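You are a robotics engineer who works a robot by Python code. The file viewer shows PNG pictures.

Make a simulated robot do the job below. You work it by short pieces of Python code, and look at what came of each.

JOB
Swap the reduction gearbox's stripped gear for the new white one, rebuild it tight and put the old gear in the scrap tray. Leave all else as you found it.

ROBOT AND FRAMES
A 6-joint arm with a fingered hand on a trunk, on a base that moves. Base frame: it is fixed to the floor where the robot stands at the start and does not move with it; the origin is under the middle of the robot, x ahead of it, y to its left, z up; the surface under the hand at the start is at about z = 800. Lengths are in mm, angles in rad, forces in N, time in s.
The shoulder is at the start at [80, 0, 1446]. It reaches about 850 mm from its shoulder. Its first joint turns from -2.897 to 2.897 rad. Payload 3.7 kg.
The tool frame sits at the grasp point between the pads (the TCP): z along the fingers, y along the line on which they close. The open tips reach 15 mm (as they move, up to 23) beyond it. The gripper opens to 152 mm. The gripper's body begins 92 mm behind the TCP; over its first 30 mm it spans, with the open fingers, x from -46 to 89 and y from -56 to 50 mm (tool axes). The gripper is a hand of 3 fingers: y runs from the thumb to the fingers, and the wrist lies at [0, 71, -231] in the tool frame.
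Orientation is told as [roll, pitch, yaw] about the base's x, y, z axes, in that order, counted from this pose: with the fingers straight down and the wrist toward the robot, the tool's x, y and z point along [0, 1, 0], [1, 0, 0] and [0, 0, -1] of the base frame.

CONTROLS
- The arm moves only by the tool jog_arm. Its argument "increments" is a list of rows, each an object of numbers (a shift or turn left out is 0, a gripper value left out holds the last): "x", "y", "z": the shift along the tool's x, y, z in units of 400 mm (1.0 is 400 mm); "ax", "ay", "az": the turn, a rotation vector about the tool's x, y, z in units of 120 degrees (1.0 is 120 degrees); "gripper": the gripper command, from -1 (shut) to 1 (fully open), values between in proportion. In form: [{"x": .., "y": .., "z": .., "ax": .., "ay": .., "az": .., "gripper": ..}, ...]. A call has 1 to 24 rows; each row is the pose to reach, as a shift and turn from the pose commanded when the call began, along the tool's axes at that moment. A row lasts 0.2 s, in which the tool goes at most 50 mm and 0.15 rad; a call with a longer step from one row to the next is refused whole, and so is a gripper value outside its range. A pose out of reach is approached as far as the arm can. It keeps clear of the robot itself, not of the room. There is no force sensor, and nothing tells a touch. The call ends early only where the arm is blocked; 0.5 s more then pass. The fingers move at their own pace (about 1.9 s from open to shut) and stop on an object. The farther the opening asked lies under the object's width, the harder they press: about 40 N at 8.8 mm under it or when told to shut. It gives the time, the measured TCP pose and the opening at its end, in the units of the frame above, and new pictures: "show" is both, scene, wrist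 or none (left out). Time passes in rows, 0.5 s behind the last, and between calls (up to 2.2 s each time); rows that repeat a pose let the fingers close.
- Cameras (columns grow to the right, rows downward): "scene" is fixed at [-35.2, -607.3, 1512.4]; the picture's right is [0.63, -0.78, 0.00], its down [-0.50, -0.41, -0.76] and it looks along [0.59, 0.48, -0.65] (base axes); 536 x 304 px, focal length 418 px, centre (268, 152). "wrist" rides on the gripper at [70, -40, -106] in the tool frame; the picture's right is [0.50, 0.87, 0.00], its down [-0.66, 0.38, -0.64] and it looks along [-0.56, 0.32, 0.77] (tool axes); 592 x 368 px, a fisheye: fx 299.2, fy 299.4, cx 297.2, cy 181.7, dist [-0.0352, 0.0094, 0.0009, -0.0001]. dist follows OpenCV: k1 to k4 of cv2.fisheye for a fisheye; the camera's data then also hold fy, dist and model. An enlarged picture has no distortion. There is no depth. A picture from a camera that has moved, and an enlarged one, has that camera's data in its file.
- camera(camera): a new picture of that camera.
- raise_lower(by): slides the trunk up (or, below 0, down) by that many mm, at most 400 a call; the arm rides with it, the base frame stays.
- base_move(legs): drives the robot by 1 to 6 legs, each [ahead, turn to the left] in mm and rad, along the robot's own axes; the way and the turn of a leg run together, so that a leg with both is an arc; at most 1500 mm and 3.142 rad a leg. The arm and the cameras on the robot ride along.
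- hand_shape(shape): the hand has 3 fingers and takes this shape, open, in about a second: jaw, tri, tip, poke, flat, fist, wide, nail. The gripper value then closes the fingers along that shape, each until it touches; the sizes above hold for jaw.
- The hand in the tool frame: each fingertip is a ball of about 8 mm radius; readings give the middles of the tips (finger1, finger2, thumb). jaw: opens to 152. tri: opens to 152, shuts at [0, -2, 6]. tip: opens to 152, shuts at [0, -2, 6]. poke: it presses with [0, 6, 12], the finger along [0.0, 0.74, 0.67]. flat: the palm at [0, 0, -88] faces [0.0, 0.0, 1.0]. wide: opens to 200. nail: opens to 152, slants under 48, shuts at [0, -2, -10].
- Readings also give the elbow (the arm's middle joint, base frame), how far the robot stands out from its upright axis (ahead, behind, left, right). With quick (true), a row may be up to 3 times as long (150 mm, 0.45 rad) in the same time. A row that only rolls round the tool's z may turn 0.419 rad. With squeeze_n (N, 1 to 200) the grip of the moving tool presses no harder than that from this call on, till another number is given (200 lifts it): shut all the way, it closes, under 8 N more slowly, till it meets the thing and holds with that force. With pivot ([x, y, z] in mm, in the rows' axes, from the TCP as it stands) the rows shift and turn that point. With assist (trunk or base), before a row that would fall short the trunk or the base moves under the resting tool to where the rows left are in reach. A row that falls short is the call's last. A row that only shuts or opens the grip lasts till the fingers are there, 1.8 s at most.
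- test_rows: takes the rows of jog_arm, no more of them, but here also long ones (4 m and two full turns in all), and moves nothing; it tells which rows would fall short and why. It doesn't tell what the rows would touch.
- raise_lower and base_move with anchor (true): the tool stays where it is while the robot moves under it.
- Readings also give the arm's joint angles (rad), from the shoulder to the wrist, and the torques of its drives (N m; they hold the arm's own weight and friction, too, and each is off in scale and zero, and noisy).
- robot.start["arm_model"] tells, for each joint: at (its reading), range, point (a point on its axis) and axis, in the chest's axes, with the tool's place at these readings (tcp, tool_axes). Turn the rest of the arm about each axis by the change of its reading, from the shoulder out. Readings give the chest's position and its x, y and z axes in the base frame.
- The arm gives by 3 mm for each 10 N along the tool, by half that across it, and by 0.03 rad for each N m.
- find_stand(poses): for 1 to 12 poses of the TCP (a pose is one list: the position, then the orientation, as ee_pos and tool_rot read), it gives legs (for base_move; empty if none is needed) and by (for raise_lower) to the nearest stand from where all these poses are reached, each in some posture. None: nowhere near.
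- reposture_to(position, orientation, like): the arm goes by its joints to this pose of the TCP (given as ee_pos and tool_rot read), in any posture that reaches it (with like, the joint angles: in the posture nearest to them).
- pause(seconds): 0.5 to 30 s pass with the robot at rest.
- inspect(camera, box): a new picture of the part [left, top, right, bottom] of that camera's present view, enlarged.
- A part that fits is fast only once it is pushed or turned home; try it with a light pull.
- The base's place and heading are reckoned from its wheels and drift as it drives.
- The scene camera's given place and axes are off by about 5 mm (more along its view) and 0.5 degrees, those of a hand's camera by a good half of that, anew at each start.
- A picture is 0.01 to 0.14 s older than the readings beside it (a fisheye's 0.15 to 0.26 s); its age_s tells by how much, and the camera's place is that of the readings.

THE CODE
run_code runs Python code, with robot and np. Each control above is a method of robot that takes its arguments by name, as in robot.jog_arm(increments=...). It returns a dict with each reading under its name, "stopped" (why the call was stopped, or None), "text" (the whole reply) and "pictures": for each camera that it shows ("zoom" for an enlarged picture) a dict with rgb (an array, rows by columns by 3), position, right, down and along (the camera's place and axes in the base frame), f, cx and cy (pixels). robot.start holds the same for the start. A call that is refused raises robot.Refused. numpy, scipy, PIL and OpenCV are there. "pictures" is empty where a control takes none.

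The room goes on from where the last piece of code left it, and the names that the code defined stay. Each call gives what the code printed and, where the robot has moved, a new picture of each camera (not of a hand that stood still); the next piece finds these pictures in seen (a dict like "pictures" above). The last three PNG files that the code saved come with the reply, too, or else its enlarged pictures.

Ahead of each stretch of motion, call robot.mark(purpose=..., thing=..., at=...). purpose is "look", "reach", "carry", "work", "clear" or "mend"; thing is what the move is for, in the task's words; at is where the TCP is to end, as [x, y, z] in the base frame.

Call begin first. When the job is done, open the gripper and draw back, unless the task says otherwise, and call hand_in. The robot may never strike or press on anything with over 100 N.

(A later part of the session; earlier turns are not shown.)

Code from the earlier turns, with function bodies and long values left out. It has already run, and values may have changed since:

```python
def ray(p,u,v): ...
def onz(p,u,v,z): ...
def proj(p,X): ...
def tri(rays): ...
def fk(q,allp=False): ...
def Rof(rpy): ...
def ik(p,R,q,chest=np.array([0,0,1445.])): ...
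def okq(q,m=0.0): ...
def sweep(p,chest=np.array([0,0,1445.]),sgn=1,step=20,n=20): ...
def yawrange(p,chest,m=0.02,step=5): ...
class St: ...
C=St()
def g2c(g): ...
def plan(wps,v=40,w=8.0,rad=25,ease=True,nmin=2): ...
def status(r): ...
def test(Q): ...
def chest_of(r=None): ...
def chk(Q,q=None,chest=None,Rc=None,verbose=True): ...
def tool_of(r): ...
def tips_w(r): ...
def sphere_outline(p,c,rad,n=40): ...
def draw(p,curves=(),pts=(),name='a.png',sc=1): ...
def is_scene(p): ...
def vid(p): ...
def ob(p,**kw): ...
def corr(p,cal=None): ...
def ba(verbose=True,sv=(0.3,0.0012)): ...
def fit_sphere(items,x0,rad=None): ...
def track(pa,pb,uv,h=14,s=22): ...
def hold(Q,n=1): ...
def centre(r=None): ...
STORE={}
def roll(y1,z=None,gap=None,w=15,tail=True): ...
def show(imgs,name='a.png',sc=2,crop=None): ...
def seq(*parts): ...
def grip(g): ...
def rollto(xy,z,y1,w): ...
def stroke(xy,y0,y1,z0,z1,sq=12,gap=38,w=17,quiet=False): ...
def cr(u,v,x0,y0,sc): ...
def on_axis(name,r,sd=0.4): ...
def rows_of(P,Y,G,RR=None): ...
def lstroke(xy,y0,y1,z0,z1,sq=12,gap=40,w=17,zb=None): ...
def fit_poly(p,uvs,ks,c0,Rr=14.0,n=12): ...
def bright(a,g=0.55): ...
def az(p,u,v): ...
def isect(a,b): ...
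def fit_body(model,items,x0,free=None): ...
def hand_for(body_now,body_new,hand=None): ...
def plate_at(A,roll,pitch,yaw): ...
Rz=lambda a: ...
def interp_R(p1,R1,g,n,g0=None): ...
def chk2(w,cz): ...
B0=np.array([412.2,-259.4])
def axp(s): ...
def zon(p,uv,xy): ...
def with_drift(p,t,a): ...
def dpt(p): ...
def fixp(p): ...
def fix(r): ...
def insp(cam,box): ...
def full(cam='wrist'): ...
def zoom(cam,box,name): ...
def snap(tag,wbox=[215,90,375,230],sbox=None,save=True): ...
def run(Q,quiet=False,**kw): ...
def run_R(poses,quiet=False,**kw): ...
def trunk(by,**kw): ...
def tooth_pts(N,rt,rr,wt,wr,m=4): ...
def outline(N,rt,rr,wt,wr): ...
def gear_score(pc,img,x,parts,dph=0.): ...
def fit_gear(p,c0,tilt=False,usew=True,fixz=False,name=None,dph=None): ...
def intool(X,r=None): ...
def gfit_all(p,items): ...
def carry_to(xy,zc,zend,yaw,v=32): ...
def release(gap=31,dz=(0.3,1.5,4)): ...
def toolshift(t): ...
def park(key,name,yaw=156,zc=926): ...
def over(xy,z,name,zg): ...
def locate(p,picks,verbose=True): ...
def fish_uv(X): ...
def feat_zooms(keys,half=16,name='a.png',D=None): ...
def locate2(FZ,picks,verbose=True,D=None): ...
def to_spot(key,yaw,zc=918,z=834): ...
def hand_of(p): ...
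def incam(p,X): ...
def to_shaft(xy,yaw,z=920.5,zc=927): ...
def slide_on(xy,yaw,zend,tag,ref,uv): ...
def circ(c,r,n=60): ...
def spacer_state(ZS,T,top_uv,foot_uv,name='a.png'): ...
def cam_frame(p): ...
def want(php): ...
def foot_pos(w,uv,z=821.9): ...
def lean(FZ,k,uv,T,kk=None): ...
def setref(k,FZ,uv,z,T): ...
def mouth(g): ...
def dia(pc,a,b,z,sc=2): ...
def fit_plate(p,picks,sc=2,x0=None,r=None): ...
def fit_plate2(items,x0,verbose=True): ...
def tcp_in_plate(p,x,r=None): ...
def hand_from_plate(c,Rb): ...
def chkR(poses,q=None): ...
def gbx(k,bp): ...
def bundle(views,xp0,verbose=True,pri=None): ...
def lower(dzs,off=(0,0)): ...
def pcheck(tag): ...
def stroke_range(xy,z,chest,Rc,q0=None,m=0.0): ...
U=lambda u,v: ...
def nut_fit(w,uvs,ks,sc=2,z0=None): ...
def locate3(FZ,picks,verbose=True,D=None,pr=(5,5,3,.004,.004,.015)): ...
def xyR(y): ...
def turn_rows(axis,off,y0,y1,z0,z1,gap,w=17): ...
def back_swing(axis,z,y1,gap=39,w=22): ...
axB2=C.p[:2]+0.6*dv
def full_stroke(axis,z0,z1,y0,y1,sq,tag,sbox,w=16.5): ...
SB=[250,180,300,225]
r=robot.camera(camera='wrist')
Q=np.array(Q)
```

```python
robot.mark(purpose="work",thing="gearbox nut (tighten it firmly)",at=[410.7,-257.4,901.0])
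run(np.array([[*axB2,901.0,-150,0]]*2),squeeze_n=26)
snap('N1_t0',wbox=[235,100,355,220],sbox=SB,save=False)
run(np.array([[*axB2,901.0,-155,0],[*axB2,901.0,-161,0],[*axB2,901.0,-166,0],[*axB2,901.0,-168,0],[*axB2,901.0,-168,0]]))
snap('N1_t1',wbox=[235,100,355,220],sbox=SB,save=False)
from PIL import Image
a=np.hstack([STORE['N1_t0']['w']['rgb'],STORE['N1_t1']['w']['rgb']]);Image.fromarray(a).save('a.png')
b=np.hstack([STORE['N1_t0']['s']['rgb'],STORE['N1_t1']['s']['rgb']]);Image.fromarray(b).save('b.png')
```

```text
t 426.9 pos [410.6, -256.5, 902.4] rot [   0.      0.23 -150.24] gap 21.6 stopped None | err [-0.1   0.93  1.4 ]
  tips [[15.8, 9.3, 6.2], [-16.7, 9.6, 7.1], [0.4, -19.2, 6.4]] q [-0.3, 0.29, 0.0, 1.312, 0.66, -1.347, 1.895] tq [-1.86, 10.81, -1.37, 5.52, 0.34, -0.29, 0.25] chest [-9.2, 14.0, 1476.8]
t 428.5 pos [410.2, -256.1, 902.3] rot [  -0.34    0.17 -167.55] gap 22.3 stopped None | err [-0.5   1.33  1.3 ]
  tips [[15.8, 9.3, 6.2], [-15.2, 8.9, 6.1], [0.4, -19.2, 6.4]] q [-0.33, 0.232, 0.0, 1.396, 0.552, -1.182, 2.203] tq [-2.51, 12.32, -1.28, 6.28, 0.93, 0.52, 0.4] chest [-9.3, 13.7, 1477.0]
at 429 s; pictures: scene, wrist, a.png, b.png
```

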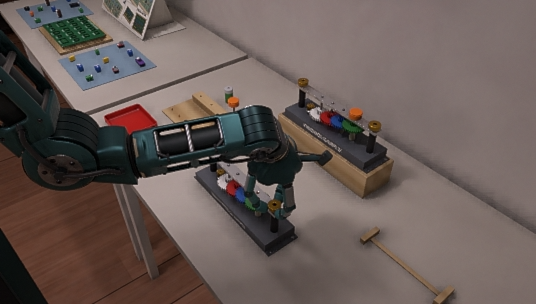

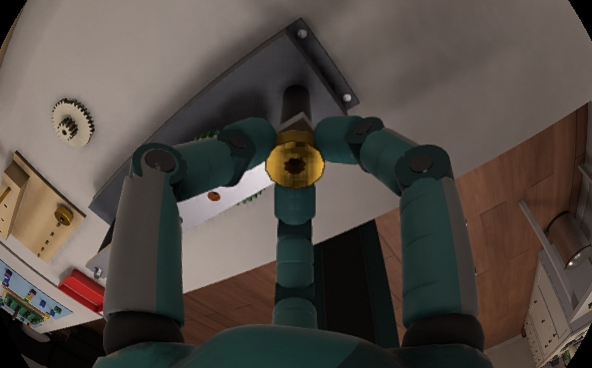

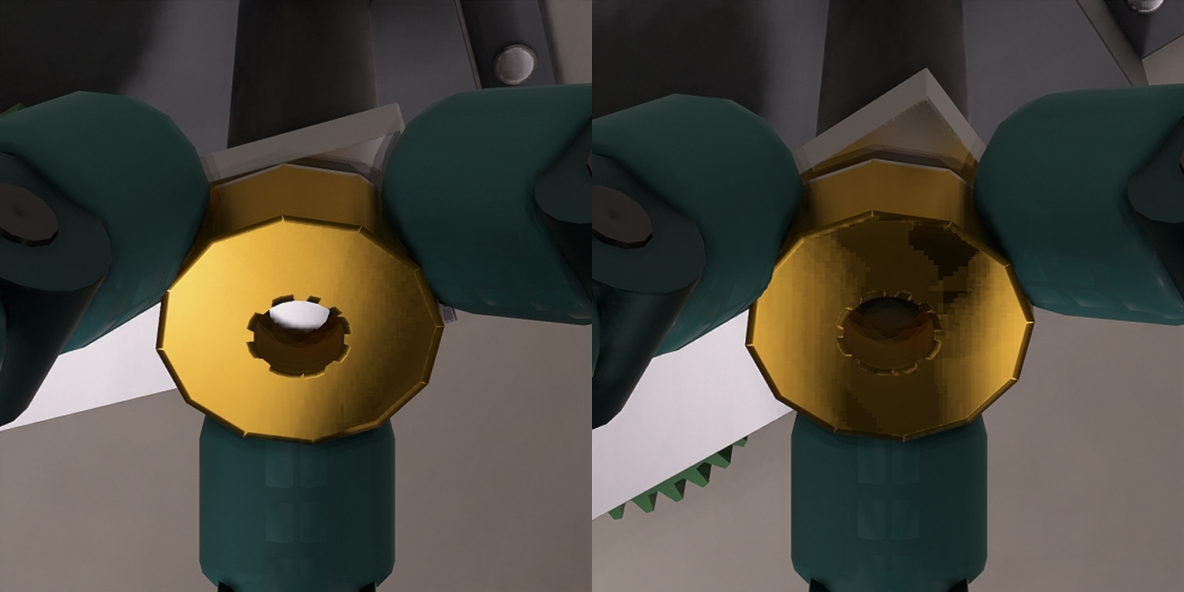

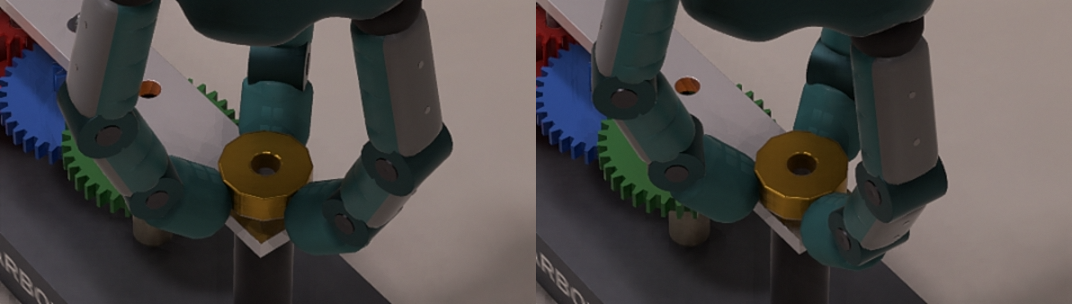

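```python
print(list(STORE.keys()))
for k in STORE:
    v=STORE[k]
    if isinstance(v,dict) and 'r' in v:
        r=v['r']
        try: print(k, r.get('time_s'), np.round(r['ee_pos'],1), round(np.degrees(r['tool_rot'][2]),1), r['finger_gap'], 'w' in v and v['w'] is not None, 's' in v and v['s'] is not None)
        except Exception as e: print(k,'?',e)
```

```text
4 -31.8 905. ] 55.9 37.7 True True
A3_end 24.1 [464.8 -31.2 905.8] 166.0 31.6 True False
A4_end 29.8 [463.3 -31.4 906.4] 167.0 23.1 True False
A5_end 36.2 [463.7 -32.2 906.8] 166.8 23.0 True False
A6_end 42.2 [463.8 -31.1 908.3] 167.0 24.4 True False
A7_end 48.1 [465.  -31.5 908. ] 167.0 21.4 True False
A8_end 54.0 [465.1 -30.2 906.4] 166.8 21.0 True False
A9_end 59.9 [465.  -32.5 908.6] 167.1 24.3 True True
A10_end 65.8 [463.8 -30.9 908.7] 166.8 21.3 True True
A11_end 71.7 [464.6 -31.6 908.9] 167.2 22.0 True True
A12_end 77.6 [464.3 -31.1 908.9] 167.1 24.5 True True
A13_end 83.0 [465.4 -32.  910.8] 167.1 21.6 True True
A14_end 88.9 [464.1 -31.7 912.8] 166.8 23.4 True True
A_overpeg 91.8 [538.6  53.9 849.4] 134.9 23.1 True True
A_onpeg 93.3 [541.7  54.7 826.5] 134.8 23.0 True True
A_onpeg2 94.2 [542.   54.7 826.2] 134.9 23.4 True True
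A_onpeg3 95.7 [538.4  54.3 821.1] 134.8 23.5 True True
K_over 99.8 [ 424.6 -205.9  937.4] 107.0 47.4 True True
K_grip 102.3 [ 425.4 -206.4  905.8] 107.0 25.3 True True
K_pull 104.0 [ 425.3 -206.8  915.8] 107.0 25.3 True True
K_up 105.5 [ 424.9 -206.2  945.8] 107.0 25.3 True True
K_up2 107.2 [ 425.2 -206.8  985.1] 107.0 25.8 True True
K_overhole 110.3 [631.7  55.1 937.4] 164.8 25.8 True True
K_inhole 112.0 [630.3  55.1 918.2] 164.8 25.9 True True
B_over 117.7 [ 412.7 -259.6  925.3] 62.2 46.2 True True
B0_open 121.1 [ 413.  -259.8  906.4] -162.9 40.5 True False
B0_grip 122.6 [ 413.1 -259.9  904.4] -162.5 21.1 True True
B0_break 124.1 [ 413.  -259.7  904.4] -119.9 21.0 True False
B0_end 128.1 [ 414.3 -262.3  907.2] 130.1 21.3 True True
tmp 161.3 [ 412.1 -261.7  909. ] 130.0 24.5 True False
B3_end 161.3 [ 412.1 -261.7  909. ] 130.0 24.5 True True
B4_end 172.0 [ 413.8 -260.3  911.9] 130.1 22.8 True True
B_overpeg 177.2 [548.7  97.2 841.1] 136.8 22.2 True True
B_onpeg 178.7 [549.2  96.1 821.6] 136.8 22.0 True True
P_over 182.9 [ 445.3 -147.7  921.1] 107.0 57.7 True True
P_h4 182.9 [ 445.3 -147.7  921.1] 107.0 57.7 True False
P_over_full 182.9 [ 445.3 -147.7  921.1] 107.0 57.7 True False
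P_grip 185.5 [ 446.6 -147.8  893.3] 107.3 24.9 True True
P_grip_full 185.5 [ 446.6 -147.8  893.3] 107.3 24.9 True False
P_up 187.6 [ 445.7 -148.   919.7] 107.3 16.1 True True
P_back 189.3 [ 449.1 -150.1  908.6] 109.7 16.2 True True
P_back2 191.0 [ 451.6 -151.6  902.5] 109.8 18.2 True True
P_back3 192.7 [ 449.6 -151.   898. ] 109.3 17.6 True True
P_re_open 196.0 [ 443.8 -147.6  889.4] 107.1 55.9 True True
P_grip2 198.3 [ 446.6 -146.9  890.4] 107.1 35.3 True True
P_grip2_full 198.3 [ 446.6 -146.9  890.4] 107.1 35.3 True False
P_up2 199.7 [ 446.3 -146.6  896.4] 107.1 35.5 True True
P_up3 201.3 [ 445.9 -148.2  930.4] 107.1 35.6 True True
P_up3_full 201.3 [ 445.9 -148.2  930.4] 107.1 35.6 True False
P_mid 203.5 [ 490.9 -350.   925.5] 107.1 35.6 True False
P_overH 218.4 [ 525.3 -507.4  837.2] 107.4 35.6 True True
P_onH 219.5 [ 525.  -507.3  821.9] 107.4 35.6 True True
P_onH_full 219.5 [ 525.  -507.3  821.9] 107.4 35.6 True False
P_released 221.3 [ 526.  -507.4  817.9] 107.4 55.4 True False
G_over 224.0 [ 422.2 -206.1  907.9] 167.3 36.5 True True
G_grip 225.8 [ 425.  -204.   883.2] 167.3 31.8 True True
G_grip2 226.7 [ 425.  -205.3  884.6] 167.3 30.6 True True
G_open2 227.9 [ 425.2 -205.3  884.8] 167.3 36.4 True True
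G_grip3 228.6 [ 425.2 -205.3  884.9] 167.3 26.8 True True
G_grip4 230.4 [ 425.1 -205.3  884.6] 167.3 20.2 True True
G_lift 231.6 [ 425.6 -206.6  892.4] 167.3 20.2 True True
G_table 234.3 [ 517.2 -303.8  821.2] 152.1 19.8 True True
G_released 236.0 [ 515.7 -304.   825.8] 152.1 31.6 True False
Bl_over 238.4 [ 433.7 -170.7  899.9] 166.9 29.8 True True
Bl_grip 241.0 [ 433.7 -167.9  875.5] 167.1 11.0 True True
Bl_lift 243.3 [ 431.7 -168.8  919.3] 167.0 9.9 True True
b_released 248.1 [ 530.9 -234.3  825.6] 155.9 33.9 True False
R_over 250.2 [ 441.9 -132.9  900.2] 166.9 29.9 True True
R_grip 252.7 [ 439.6 -135.2  866.9] 166.9 13.1 True True
R_lift 254.8 [ 439.8 -135.2  918.7] 166.9 13.1 True True
r_released 259.6 [ 548.6 -163.7  825.7] 160.0 32.8 True False
O_over 261.5 [449.6 -99.7 899.7] 167.3 30.8 True True
O_grip 264.2 [449.3 -98.1 858.1] 167.3 12.6 True True
O_lift 266.3 [448.7 -98.  919.5] 167.3 13.2 True True
O_lift_full 266.3 [448.7 -98.  919.5] 167.3 13.2 True False
o_released 271.1 [563.7 -93.6 824.4] 163.0 35.1 True False
W_over 277.8 [ 738.3 -486.9  852.1] 137.9 31.5 True True
W_over2 279.8 [ 774.5 -412.7  834.7] 145.7 31.5 True True
W_grip 282.9 [ 775.7 -413.4  821.6] 145.6 11.5 True False
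W_up 284.8 [ 774.1 -412.8  927.1] 145.6 11.5 True False
W_overshaft 288.3 [ 447.  -100.6  922.7] 168.3 11.7 True True
W_ontip 289.5 [ 446.5 -100.   905.2] 170.3 11.7 True True
W_seated 292.0 [ 446.4 -100.1  858.6] 170.3 11.6 True True
W_released 294.3 [ 445.6 -100.9  864. ] 169.5 31.9 True False
R2_over 296.5 [ 546.6 -164.5  836.1] 163.0 30.5 True True
R2_grip 299.4 [ 548.8 -163.3  820.8] 158.8 13.0 True False
R2_overshaft 301.7 [ 438.2 -136.1  921.4] 167.0 13.1 True False
R2_ontip 303.2 [ 439.9 -134.2  905.4] 165.7 13.0 True False
R2_seated 305.5 [ 438.7 -134.7  866.1] 165.7 13.6 True False
S_over 309.1 [ 425.7 -205.5  881.7] 167.1 27.5 True True
S_grip 312.0 [ 427.  -203.7  861.4] 170.4 9.5 True False
S_lift 312.9 [ 427.1 -203.4  866.9] 170.4 9.5 True True
S_low 314.0 [ 424.  -203.6  862.9] 170.4 9.5 True False
S_rel 316.5 [ 423.9 -206.2  866. ] 170.4 27.2 True False
B2_over 318.4 [ 530.6 -236.3  834.9] 157.1 30.0 True True
B2_grip 320.8 [ 530.3 -234.9  822.4] 158.1 13.3 True False
B2_overshaft 322.7 [ 431.6 -168.8  922.1] 167.1 13.3 True False
B2_ontip 324.2 [ 432.  -167.8  915.3] 169.5 14.8 True False
B2_blocked 325.3 [ 437.2 -164.8  915.5] 169.5 14.9 True True
B2_look 326.8 [ 431.7 -138.5  921.5] 169.5 14.1 True False
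B3_overshaft 328.1 [ 432.5 -169.1  921.2] 171.1 13.9 True False
B3_ontip 330.0 [ 431.5 -170.6  909.9] 171.1 14.0 True False
B3_seated 333.0 [ 431.8 -170.1  874. ] 171.1 14.0 True False
G2_over 336.7 [ 515.  -304.5  832.8] 151.9 28.7 True True
G2_grip 339.5 [ 515.6 -304.4  822.1] 151.1 10.3 True False
G2_overspacer 342.0 [ 423.  -206.6  900.3] 167.6 10.9 True True
G2_low 343.7 [ 427.6 -203.8  886.9] 169.5 10.9 True True
G2_set 344.8 [ 426.5 -204.9  884.9] 169.5 10.9 True False
G2_rel 347.3 [ 426.2 -204.8  917. ] 169.5 28.6 True True
P2_over 349.8 [ 525.9 -507.3  840.5] 107.4 46.9 True False
P2_grip 352.5 [ 528.9 -504.6  819.6] 107.5 35.7 True True
P2_up 353.7 [ 528.4 -505.3  827.1] 107.5 36.6 True True
P2_high 355.5 [ 527.8 -505.3  927.1] 107.5 36.6 True True
P2_overbox 358.4 [ 449.3 -146.4  911.7] 104.9 36.6 True True
P2_onstuds 359.6 [ 450.8 -147.3  897.1] 104.9 36.6 True True
P2_onpins 360.7 [ 450.8 -146.9  892. ] 104.9 36.6 True False
P2_seated 361.6 [ 451.1 -147.   886.9] 104.9 36.6 True False
P2_rel 364.3 [ 450.  -146.5  933. ] 107.0 43.4 True True
N1_over 370.4 [548.2  97.9 843.5] 138.0 37.8 True True
N1_grip 372.9 [547.5 102.  822.5] 138.1 22.4 True False
N1_overstud 377.9 [ 408.4 -257.7  922.9] 138.5 21.7 True True
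N1_low 379.2 [ 413.3 -257.3  918.5] 138.5 21.7 True True
N1_on 380.9 [ 411.8 -257.5  910.9] 138.5 21.9 True True
N1_half 384.0 [ 409.1 -256.6  908.4] -29.2 22.4 True True
N1_s1 386.9 [ 413.9 -256.8  909.1] 165.0 22.4 True True
N1_o2 391.9 [ 410.6 -258.3  906.6] 139.0 39.2 True True
N1_2g 393.6 [ 411.4 -258.5  905.4] 139.0 22.2 True False
N1_2e 399.2 [ 411.7 -258.5  904.9] 164.1 22.7 True True
N1_o3 404.9 [ 409.6 -256.1  905.4] 138.9 40.2 True True
N1_now 404.9 [ 409.6 -256.1  905.4] 138.9 40.2 True True
N1_s3g 406.5 [ 409.6 -256.4  905.1] 138.9 25.0 True False
N1_s3e 411.4 [ 411.8 -258.9  905. ] 163.9 25.1 True True
N1_o4 416.2 [ 410.4 -255.4  905.6] 139.3 37.8 True True
N1_s4g 418.1 [ 410.7 -255.6  904.3] 138.9 21.5 True False
N1_s4e 421.0 [ 409.3 -256.4  905.4] -31.4 21.5 True True
N1_s4b 422.6 [ 399.9 -253.3  905.3] -99.9 21.3 True True
N1_o5 425.5 [ 410.8 -257.3  902.9] -150.0 40.5 True True
N1_t0 426.9 [ 410.6 -256.5  902.4] -150.2 21.6 True True
N1_t1 428.5 [ 410.2 -256.1  902.3] -167.5 22.3 True True
at 429 s; pictures: none, as the robot has not moved
```

```python
print(list(STORE.keys())[:12])
ims=[STORE[k]['w']['rgb'] for k in ['B0_open','B0_grip','N1_o5','N1_t1']]
print([i.shape for i in ims],[STORE[k]['w']['f'] for k in ['B0_open','B0_grip','N1_o5','N1_t1']])
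def padto(i,h,w):
    o=np.zeros((h,w,3),np.uint8);o[:i.shape[0],:i.shape[1]]=i;return o
H=max(i.shape[0] for i in ims);W=max(i.shape[1] for i in ims)
ims=[padto(i,H,W) for i in ims]
Image.fromarray(np.vstack([np.hstack(ims[:2]),np.hstack(ims[2:])])).save('a.png')
```

```text
['A1_open', 'A2_grip', 'A2_end', 'A2_open', 'A3_end', 'A4_end', 'A5_end', 'A6_end', 'A7_end', 'A8_end', 'A9_end', 'A10_end']
[(592, 592, 3), (592, 592, 3), (592, 592, 3), (592, 592, 3)] [1039.3, 1039.3, 1412.7, 1412.7]
at 429 s; pictures: a.png
```

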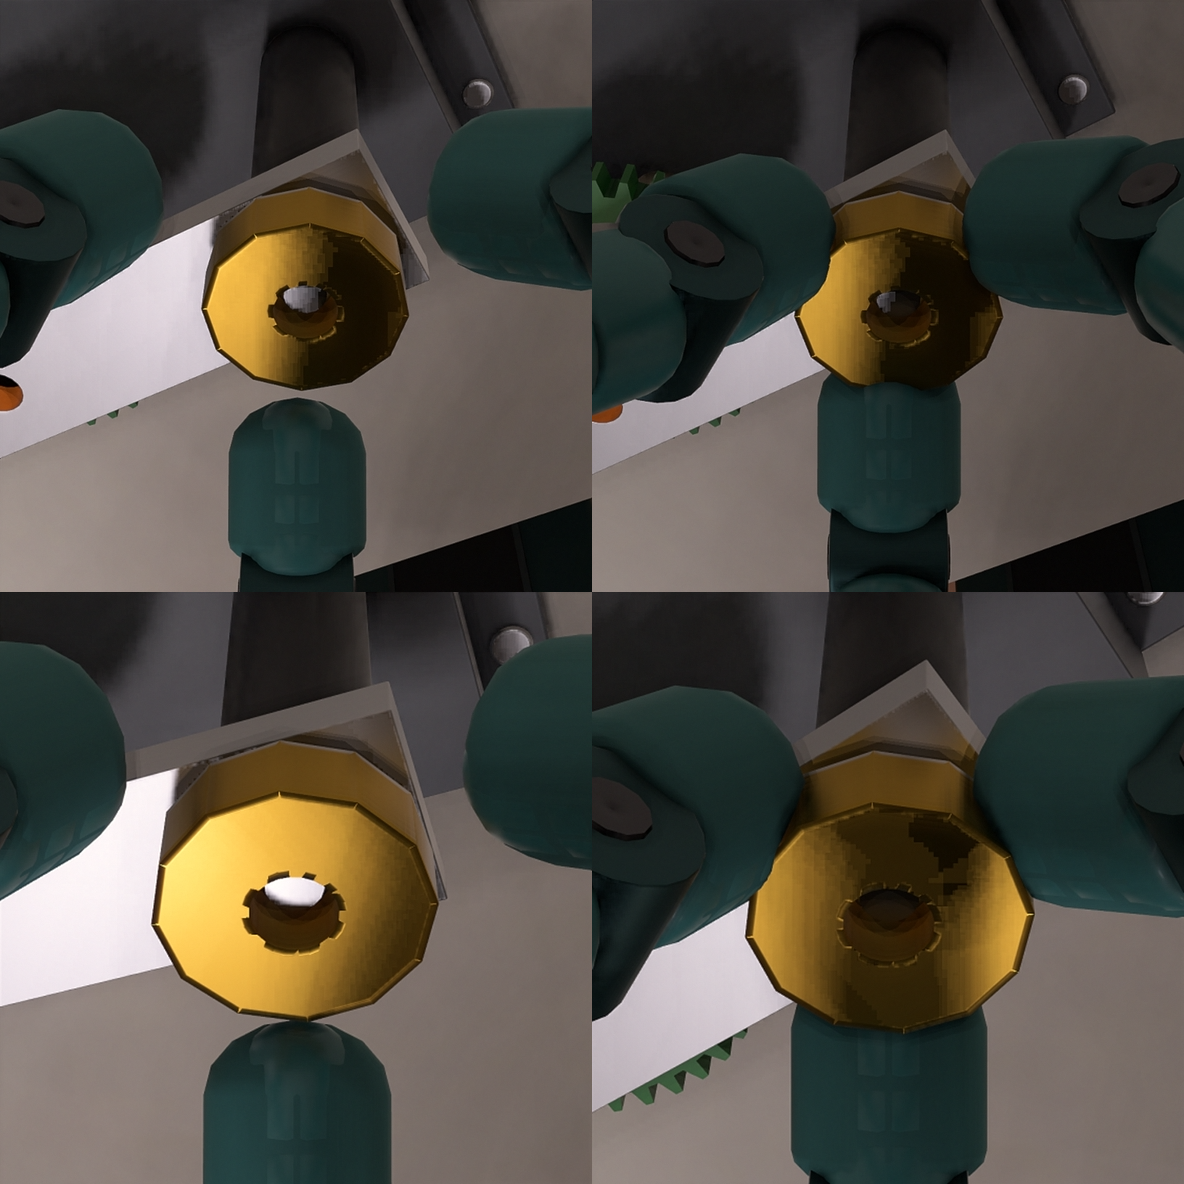

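```python
import cv2
def cropc(p,c,half_mm_px,out=500):
    im=p['rgb'];s=out/(2*half_mm_px*p['f']/1039.3)
    M=np.array([[s,0,out/2-s*c[0]],[0,s,out/2-s*c[1]]])
    o=cv2.warpAffine(im,M,(out,out),flags=cv2.INTER_CUBIC)
    return np.clip(255*(o/255.)**0.7,0,255).astype(np.uint8)
row1=[cropc(STORE['B0_open']['w'],(305,311),55,400),cropc(STORE['B0_grip']['w'],(306,317),55,400),cropc(STORE['N1_o5']['w'],(295,320),55,400),cropc(STORE['N1_t1']['w'],(298,333),55,400)]
row2=[cropc(STORE['B0_open']['w'],(320,185),55,400),cropc(STORE['B0_grip']['w'],(320,188),55,400),cropc(STORE['N1_o5']['w'],(310,150),55,400),cropc(STORE['N1_t1']['w'],(310,158),55,400)]
Image.fromarray(np.vstack([np.hstack(row1),np.hstack(row2)])).save('a.png')
```

```text
at 429 s; pictures: a.png
```

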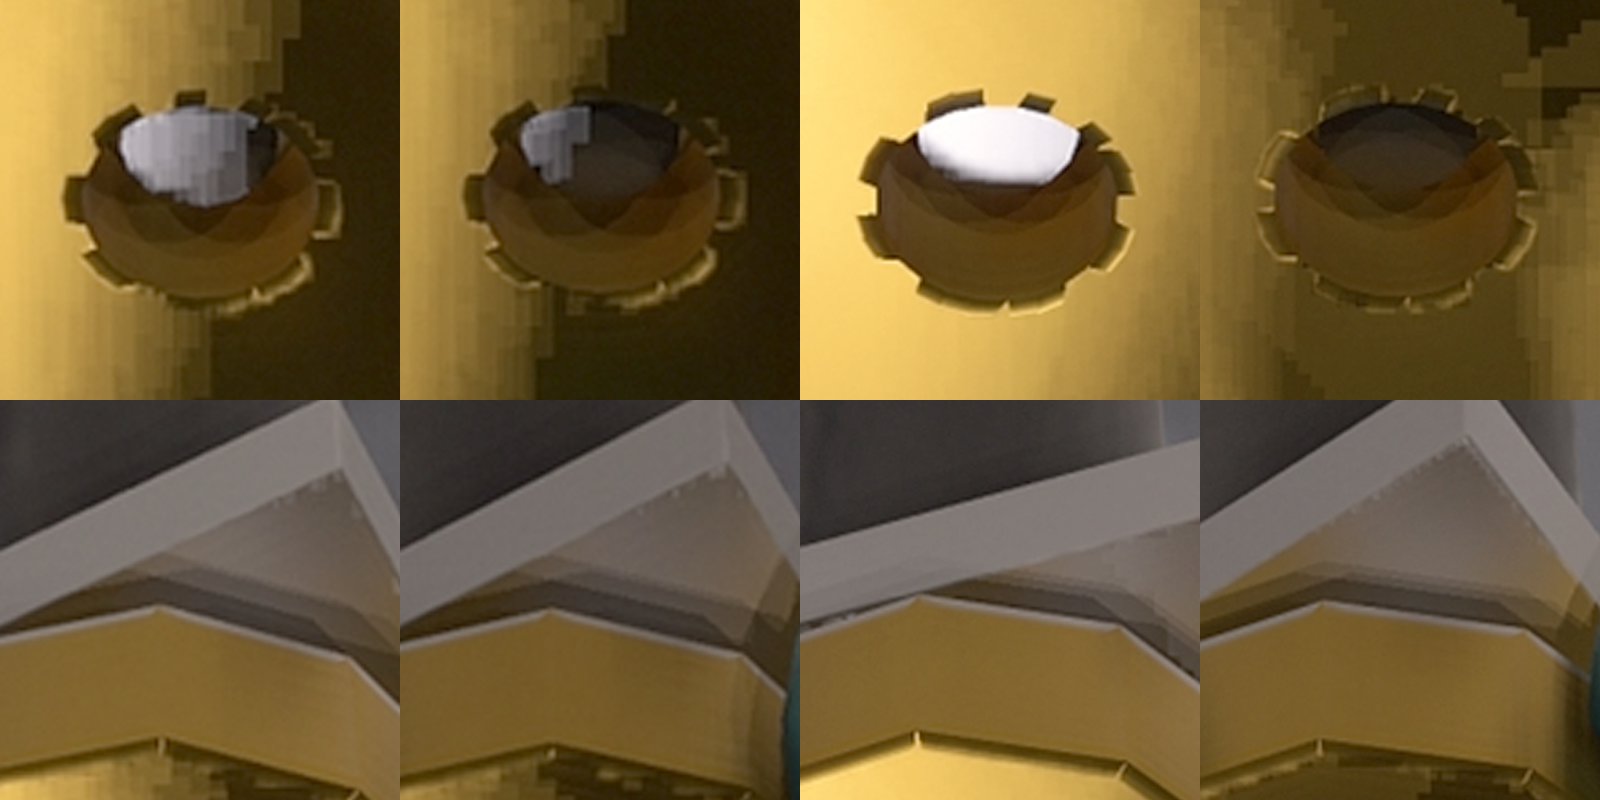

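```python
for k in ['A9_end','K_over','K_up2','K_overhole','K_inhole','B_over','B0_grip','B_overpeg','P_over','P2_rel','N1_over','N1_o5','N1_t1']:
    s=STORE[k]['s'];print(k,np.round(s['position'],1),np.round(s['along'],4),round(s['f'],1),round(s['cx'],1),round(s['cy'],1),s['rgb'].shape)
ims=[STORE[k]['s']['rgb'] for k in ['K_over','B_over','B0_grip','N1_o5']]
H=max(i.shape[0] for i in ims);W=max(i.shape[1] for i in ims)
ims=[padto(i,H,W) for i in ims]
Image.fromarray(np.vstack([np.hstack(ims[:2]),np.hstack(ims[2:])])).save('a.png')
```

```text
A9_end [ -35.2 -607.3 1512.4] [ 0.59  0.48 -0.65] 3173.9 708.8 205.2 (304, 536, 3)
K_over [ -35.2 -607.3 1512.4] [ 0.59  0.48 -0.65] 1586.9 298.4 7.6 (304, 536, 3)
K_up2 [ -35.2 -607.3 1512.4] [ 0.59  0.48 -0.65] 1586.9 298.4 64.6 (304, 536, 3)
K_overhole [ -35.2 -607.3 1512.4] [ 0.59  0.48 -0.65] 2115.9 409.9 339.5 (304, 536, 3)
K_inhole [ -35.2 -607.3 1512.4] [ 0.59  0.48 -0.65] 2115.9 409.9 339.5 (304, 536, 3)
B_over [ -35.2 -607.3 1512.4] [ 0.59  0.48 -0.65] 2115.9 257.9 -91.2 (304, 536, 3)
B0_grip [ -35.2 -607.3 1512.4] [ 0.59  0.48 -0.65] 2821.2 220.7 -189.2 (304, 536, 3)
B_overpeg [ -35.2 -607.3 1512.4] [ 0.59  0.48 -0.65] 2308.3 616.2 259.8 (304, 536, 3)
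P_over [ -35.2 -607.3 1512.4] [ 0.59  0.48 -0.65] 1269.6 322.7 51.7 (304, 536, 3)
P2_rel [ -35.2 -607.3 1512.4] [ 0.59  0.48 -0.65] 1209.1 334.6 63.7 (304, 536, 3)
N1_over [ -35.2 -607.3 1512.4] [ 0.59  0.48 -0.65] 3173.9 708.8 281.2 (304, 536, 3)
N1_o5 [ -35.2 -607.3 1512.4] [ 0.59  0.48 -0.65] 2821.2 220.7 -189.2 (304, 536, 3)
N1_t1 [ -35.2 -607.3 1512.4] [ 0.59  0.48 -0.65] 2821.2 220.7 -189.2 (304, 536, 3)
at 429 s; pictures: a.png
```

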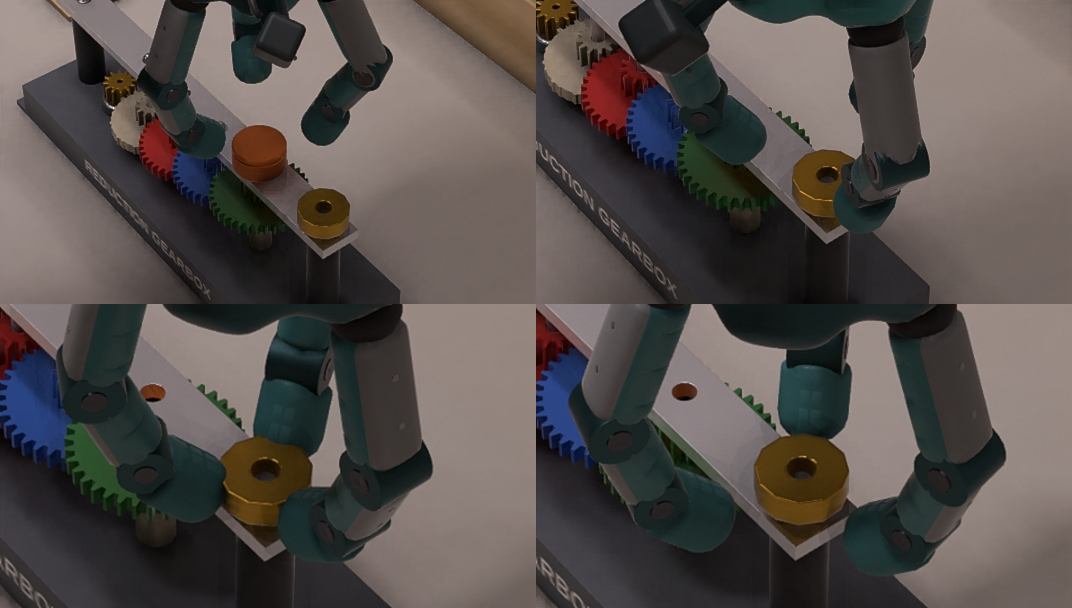

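```python
def cr(k,box=(205,120,335,270),s=4):
    im=STORE[k]['s']['rgb'][box[1]:box[3],box[0]:box[2]]
    o=cv2.resize(im,None,fx=s,fy=s,interpolation=cv2.INTER_CUBIC)
    o=np.clip(255*(o/255.)**0.7,0,255).astype(np.uint8).copy()
    for y in range(0,o.shape[0],40): o[y,::6]=(0,255,0)
    for x in range(0,o.shape[1],40): o[::6,x]=(0,255,0)
    return o
Image.fromarray(np.hstack([cr('B0_grip'),cr('N1_o5'),cr('N1_t1')])).save('a.png')
def cr2(k): return cr(k,(120,65,190,115),6)
Image.fromarray(np.hstack([cr2('B0_grip'),cr2('N1_o5'),cr2('N1_t1')])).save('b.png')
```

```text
at 429 s; pictures: a.png, b.png
```

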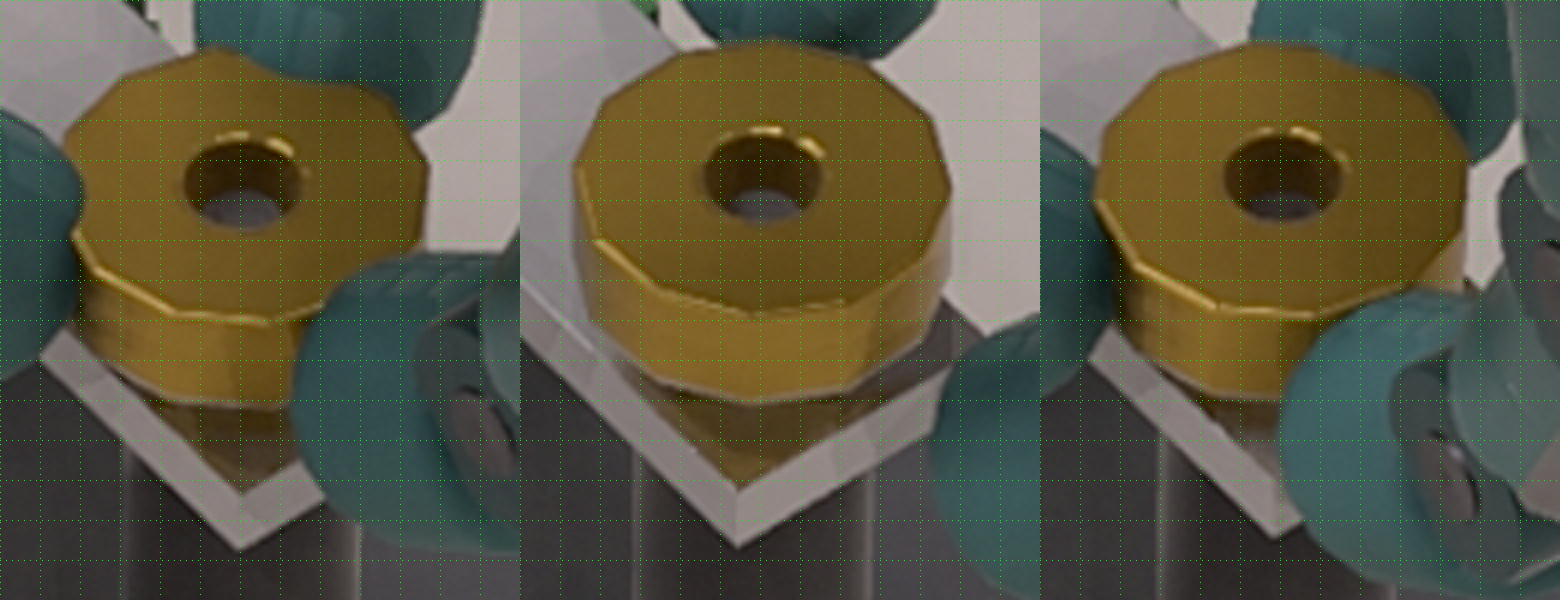

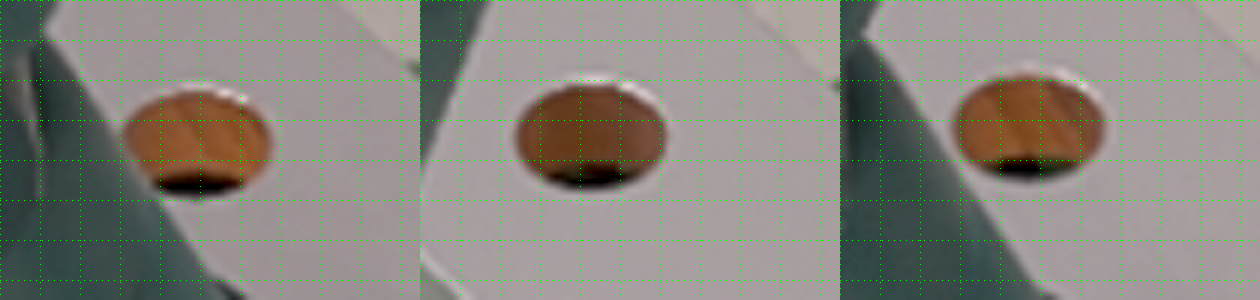

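```python
def big(k,box,s=3,g=0.7,grid=50):
    im=STORE[k]['w']['rgb'][box[1]:box[3],box[0]:box[2]]
    o=cv2.resize(im,None,fx=s,fy=s,interpolation=cv2.INTER_CUBIC)
    return np.clip(255*(o/255.)**g,0,255).astype(np.uint8).copy()
Image.fromarray(big('B0_open',(170,110,450,410),4)).save('a.png')
Image.fromarray(big('N1_o5',(130,70,470,450),3)).save('b.png')
Image.fromarray(big('N1_t1',(130,50,470,450),3)).save('c.png')
```

```text
at 429 s; pictures: a.png, b.png, c.png
```

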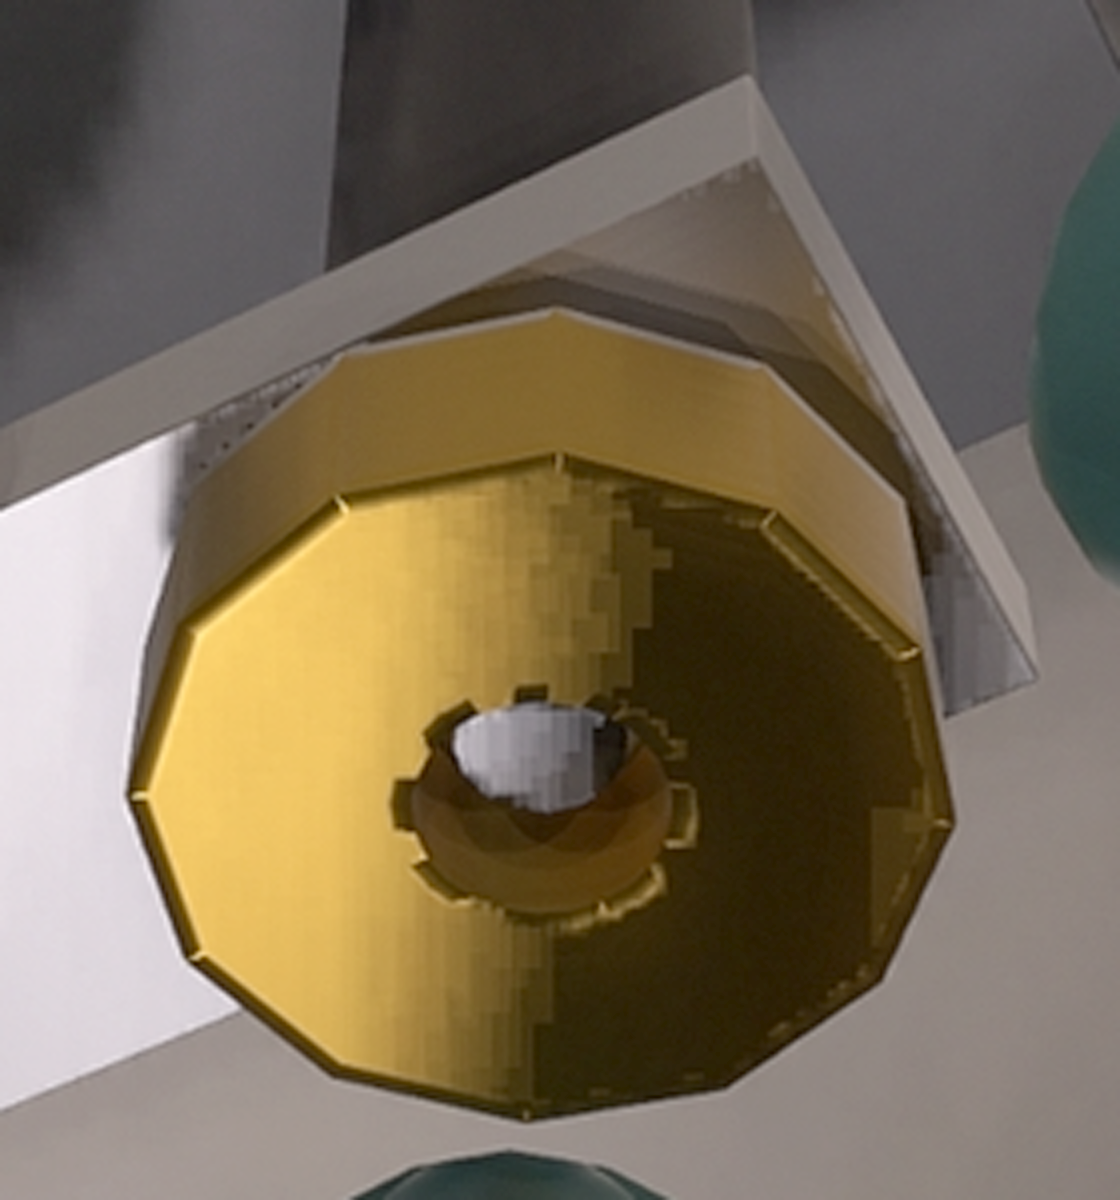

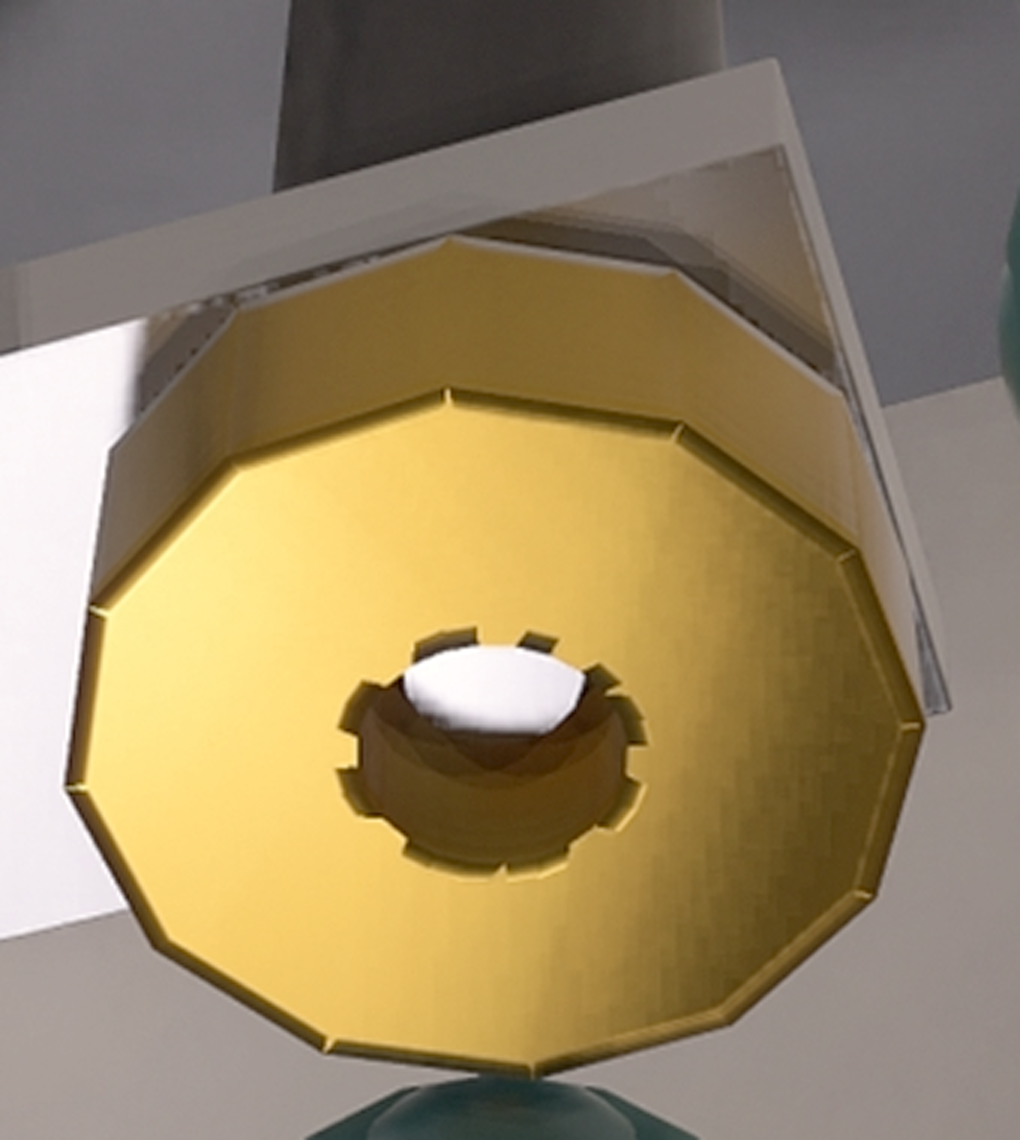

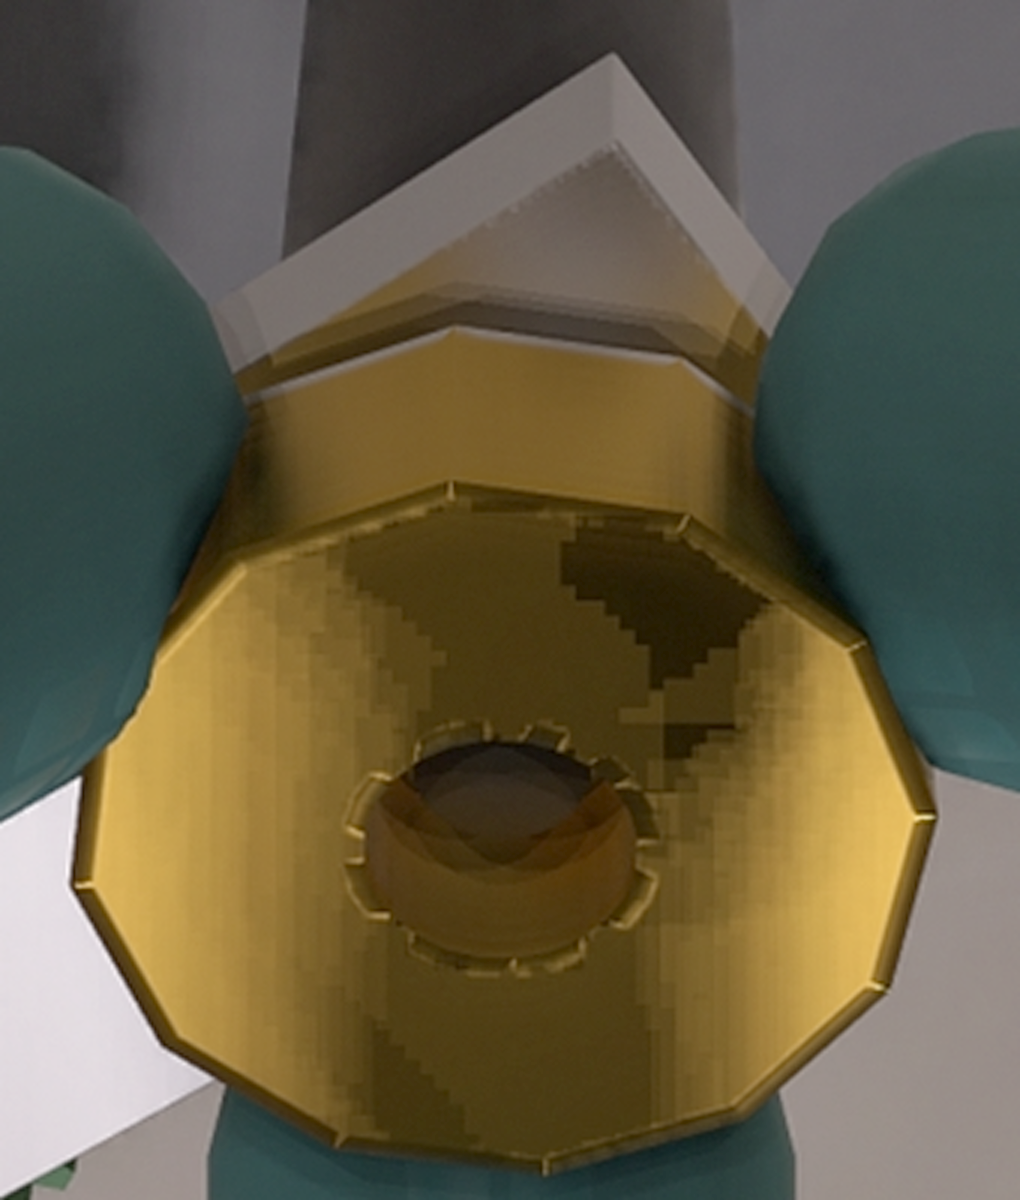

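```python
from scipy.optimize import least_squares
def camax(p):
    R=np.array([p['right'],p['down'],p['along']],float);u,s,vt=np.linalg.svd(R);return u@vt
def rayd(p,uv):
    R=camax(p);return R.T@np.array([(uv[0]-p['cx'])/p['f'],(uv[1]-p['cy'])/p['f'],1.])
def pj(p,X):
    c=camax(p)@X;return np.array([p['cx']+p['f']*c[0]/c[2],p['cy']+p['f']*c[1]/c[2]])
def nfit(k,org,s,V,Rr=14.0):
    p=STORE[k]['w'];V={i:(np.array(v)+0.5)/s-0.5+org for i,v in V.items()}
    def res(x):
        return np.concatenate([pj(p,x[:3]+Rr*np.array([np.cos(x[3]-i*np.pi/6),np.sin(x[3]-i*np.pi/6),0]))-v for i,v in V.items()])
    d=rayd(p,np.mean(list(V.values()),0));best=None
    for a0 in np.arange(0,6.28,1.0):
        r=least_squares(res,[*(d*145),a0])
        if best is None or r.cost<best.cost:best=r
    return best.x,np.sqrt(np.mean(best.fun**2))
D={'B0_open':((170,110),4,dict(enumerate([(559,455),(773,511),(918,651),(955,824),(886,981),(729,1089),(526,1123),(330,1078),(187,961),(128,796),(183,626),(337,497)])),[(749,74),(757,160),(1039,679)]),
'N1_o5':((130,70),3,dict(enumerate([(448,387),(683,423),(858,553),(925,724),(874,897),(733,1026),(537,1079),(324,1054),(152,948),(65,788),(90,607),(229,458)])),[(775,58),(785,146),(947,712)]),
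'N1_t1':((130,50),3,{0:(451,482),1:(689,514),2:(866,645),3:(937,817),4:(888,992),5:(745,1121),6:(545,1176),7:(334,1149),8:(160,1046),9:(72,885),11:(236,557)},[(613,52),(617,143)])}
U=np.array([np.cos(np.radians(77.2)),np.sin(np.radians(77.2)),0]);Nn=np.array([U[1],-U[0],0])
for k,(org,s,V,P) in D.items():
    x,e=nfit(k,np.array(org),s,V);p=STORE[k]['w']
    print(k,np.round(x[:3],2),round(np.degrees(x[3])%360,1),round(e,2))
    for c in ([0] if k=='B0_open' else [0,0.6,1.2]):
        dz=12.5+(0 if k=='B0_open' else 0.8)-c
        out=[]
        for j,uv in enumerate(P):
            d=rayd(p,(np.array(uv)+0.5)/s-0.5+org);z=x[2]-dz-(6 if j==0 else 0)
            X=d*z/d[2]-x[:3];out.append((round(X@U,2),round(X@Nn,2)))
        print('   c',c,out)
s=STORE['B0_grip']['s'];Pc=np.array([*B0[:2],880.7])-14*U-13*Nn-np.array(s['position'])
J=np.array([(pj(s,Pc+v)-pj(s,Pc)) for v in (U,Nn,np.array([0,0,1.]))]).T*4;print(J)
for k,dv in [('N1_o5',(-23,-2)),('N1_t1',(-5,-11))]:
    for c in [0,0.6,1.2]: print(k,c,np.round(np.linalg.solve(J[:,:2],np.array(dv)-J[:,2]*c),2))
```

```text
B0_open [ -61.33   57.09 -113.27] 315.1 0.45
   c 0 [(np.float64(-15.04), np.float64(11.88)), (np.float64(-15.03), np.float64(11.75)), (np.float64(-14.09), np.float64(-11.91))]
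N1_o5 [ -70.87   42.35 -110.23] 335.3 0.52
   c 0 [(np.float64(-13.39), np.float64(11.44)), (np.float64(-13.45), np.float64(11.4)), (np.float64(-13.15), np.float64(-12.37))]
   c 0.6 [(np.float64(-13.45), np.float64(11.75)), (np.float64(-13.51), np.float64(11.72)), (np.float64(-13.21), np.float64(-11.92))]
   c 1.2 [(np.float64(-13.5), np.float64(12.06)), (np.float64(-13.56), np.float64(12.05)), (np.float64(-13.27), np.float64(-11.48))]
N1_t1 [ -54.71   62.27 -108.57] 318.2 0.57
   c 0 [(np.float64(-13.36), np.float64(13.04)), (np.float64(-13.35), np.float64(12.89))]
   c 0.6 [(np.float64(-13.52), np.float64(13.29)), (np.float64(-13.52), np.float64(13.16))]
   c 1.2 [(np.float64(-13.69), np.float64(13.55)), (np.float64(-13.7), np.float64(13.43))]
[[-8.53 10.66  0.11]
 [-8.21 -6.44 -9.06]]
N1_o5 0 [ 1.19 -1.21]
N1_o5 0.6 [ 0.79 -1.54]
N1_o5 1.2 [ 0.38 -1.86]
N1_t1 0 [1.05 0.37]
N1_t1 0.6 [0.65 0.04]
N1_t1 1.2 [ 0.24 -0.29]
at 429 s; pictures: none, as the robot has not moved
```

```python
r1=robot.inspect(camera='scene',box=[198,132,250,178])['pictures']['zoom']
r2=robot.inspect(camera='scene',box=[220,160,272,206])['pictures']['zoom']
print(r1['f'],r1['cx'],r1['cy'],r1['rgb'].shape)
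def up(im,s=3,g=0.75): return np.clip(255*(cv2.resize(im,None,fx=s,fy=s,interpolation=cv2.INTER_CUBIC)/255.)**g,0,255).astype(np.uint8)
Image.fromarray(up(r1['rgb'])).save('a.png');Image.fromarray(up(r2['rgb'])).save('b.png')
```

```text
2759.9 558.8 132.2 (304, 536, 3)
at 429 s; pictures: a.png, b.png
```

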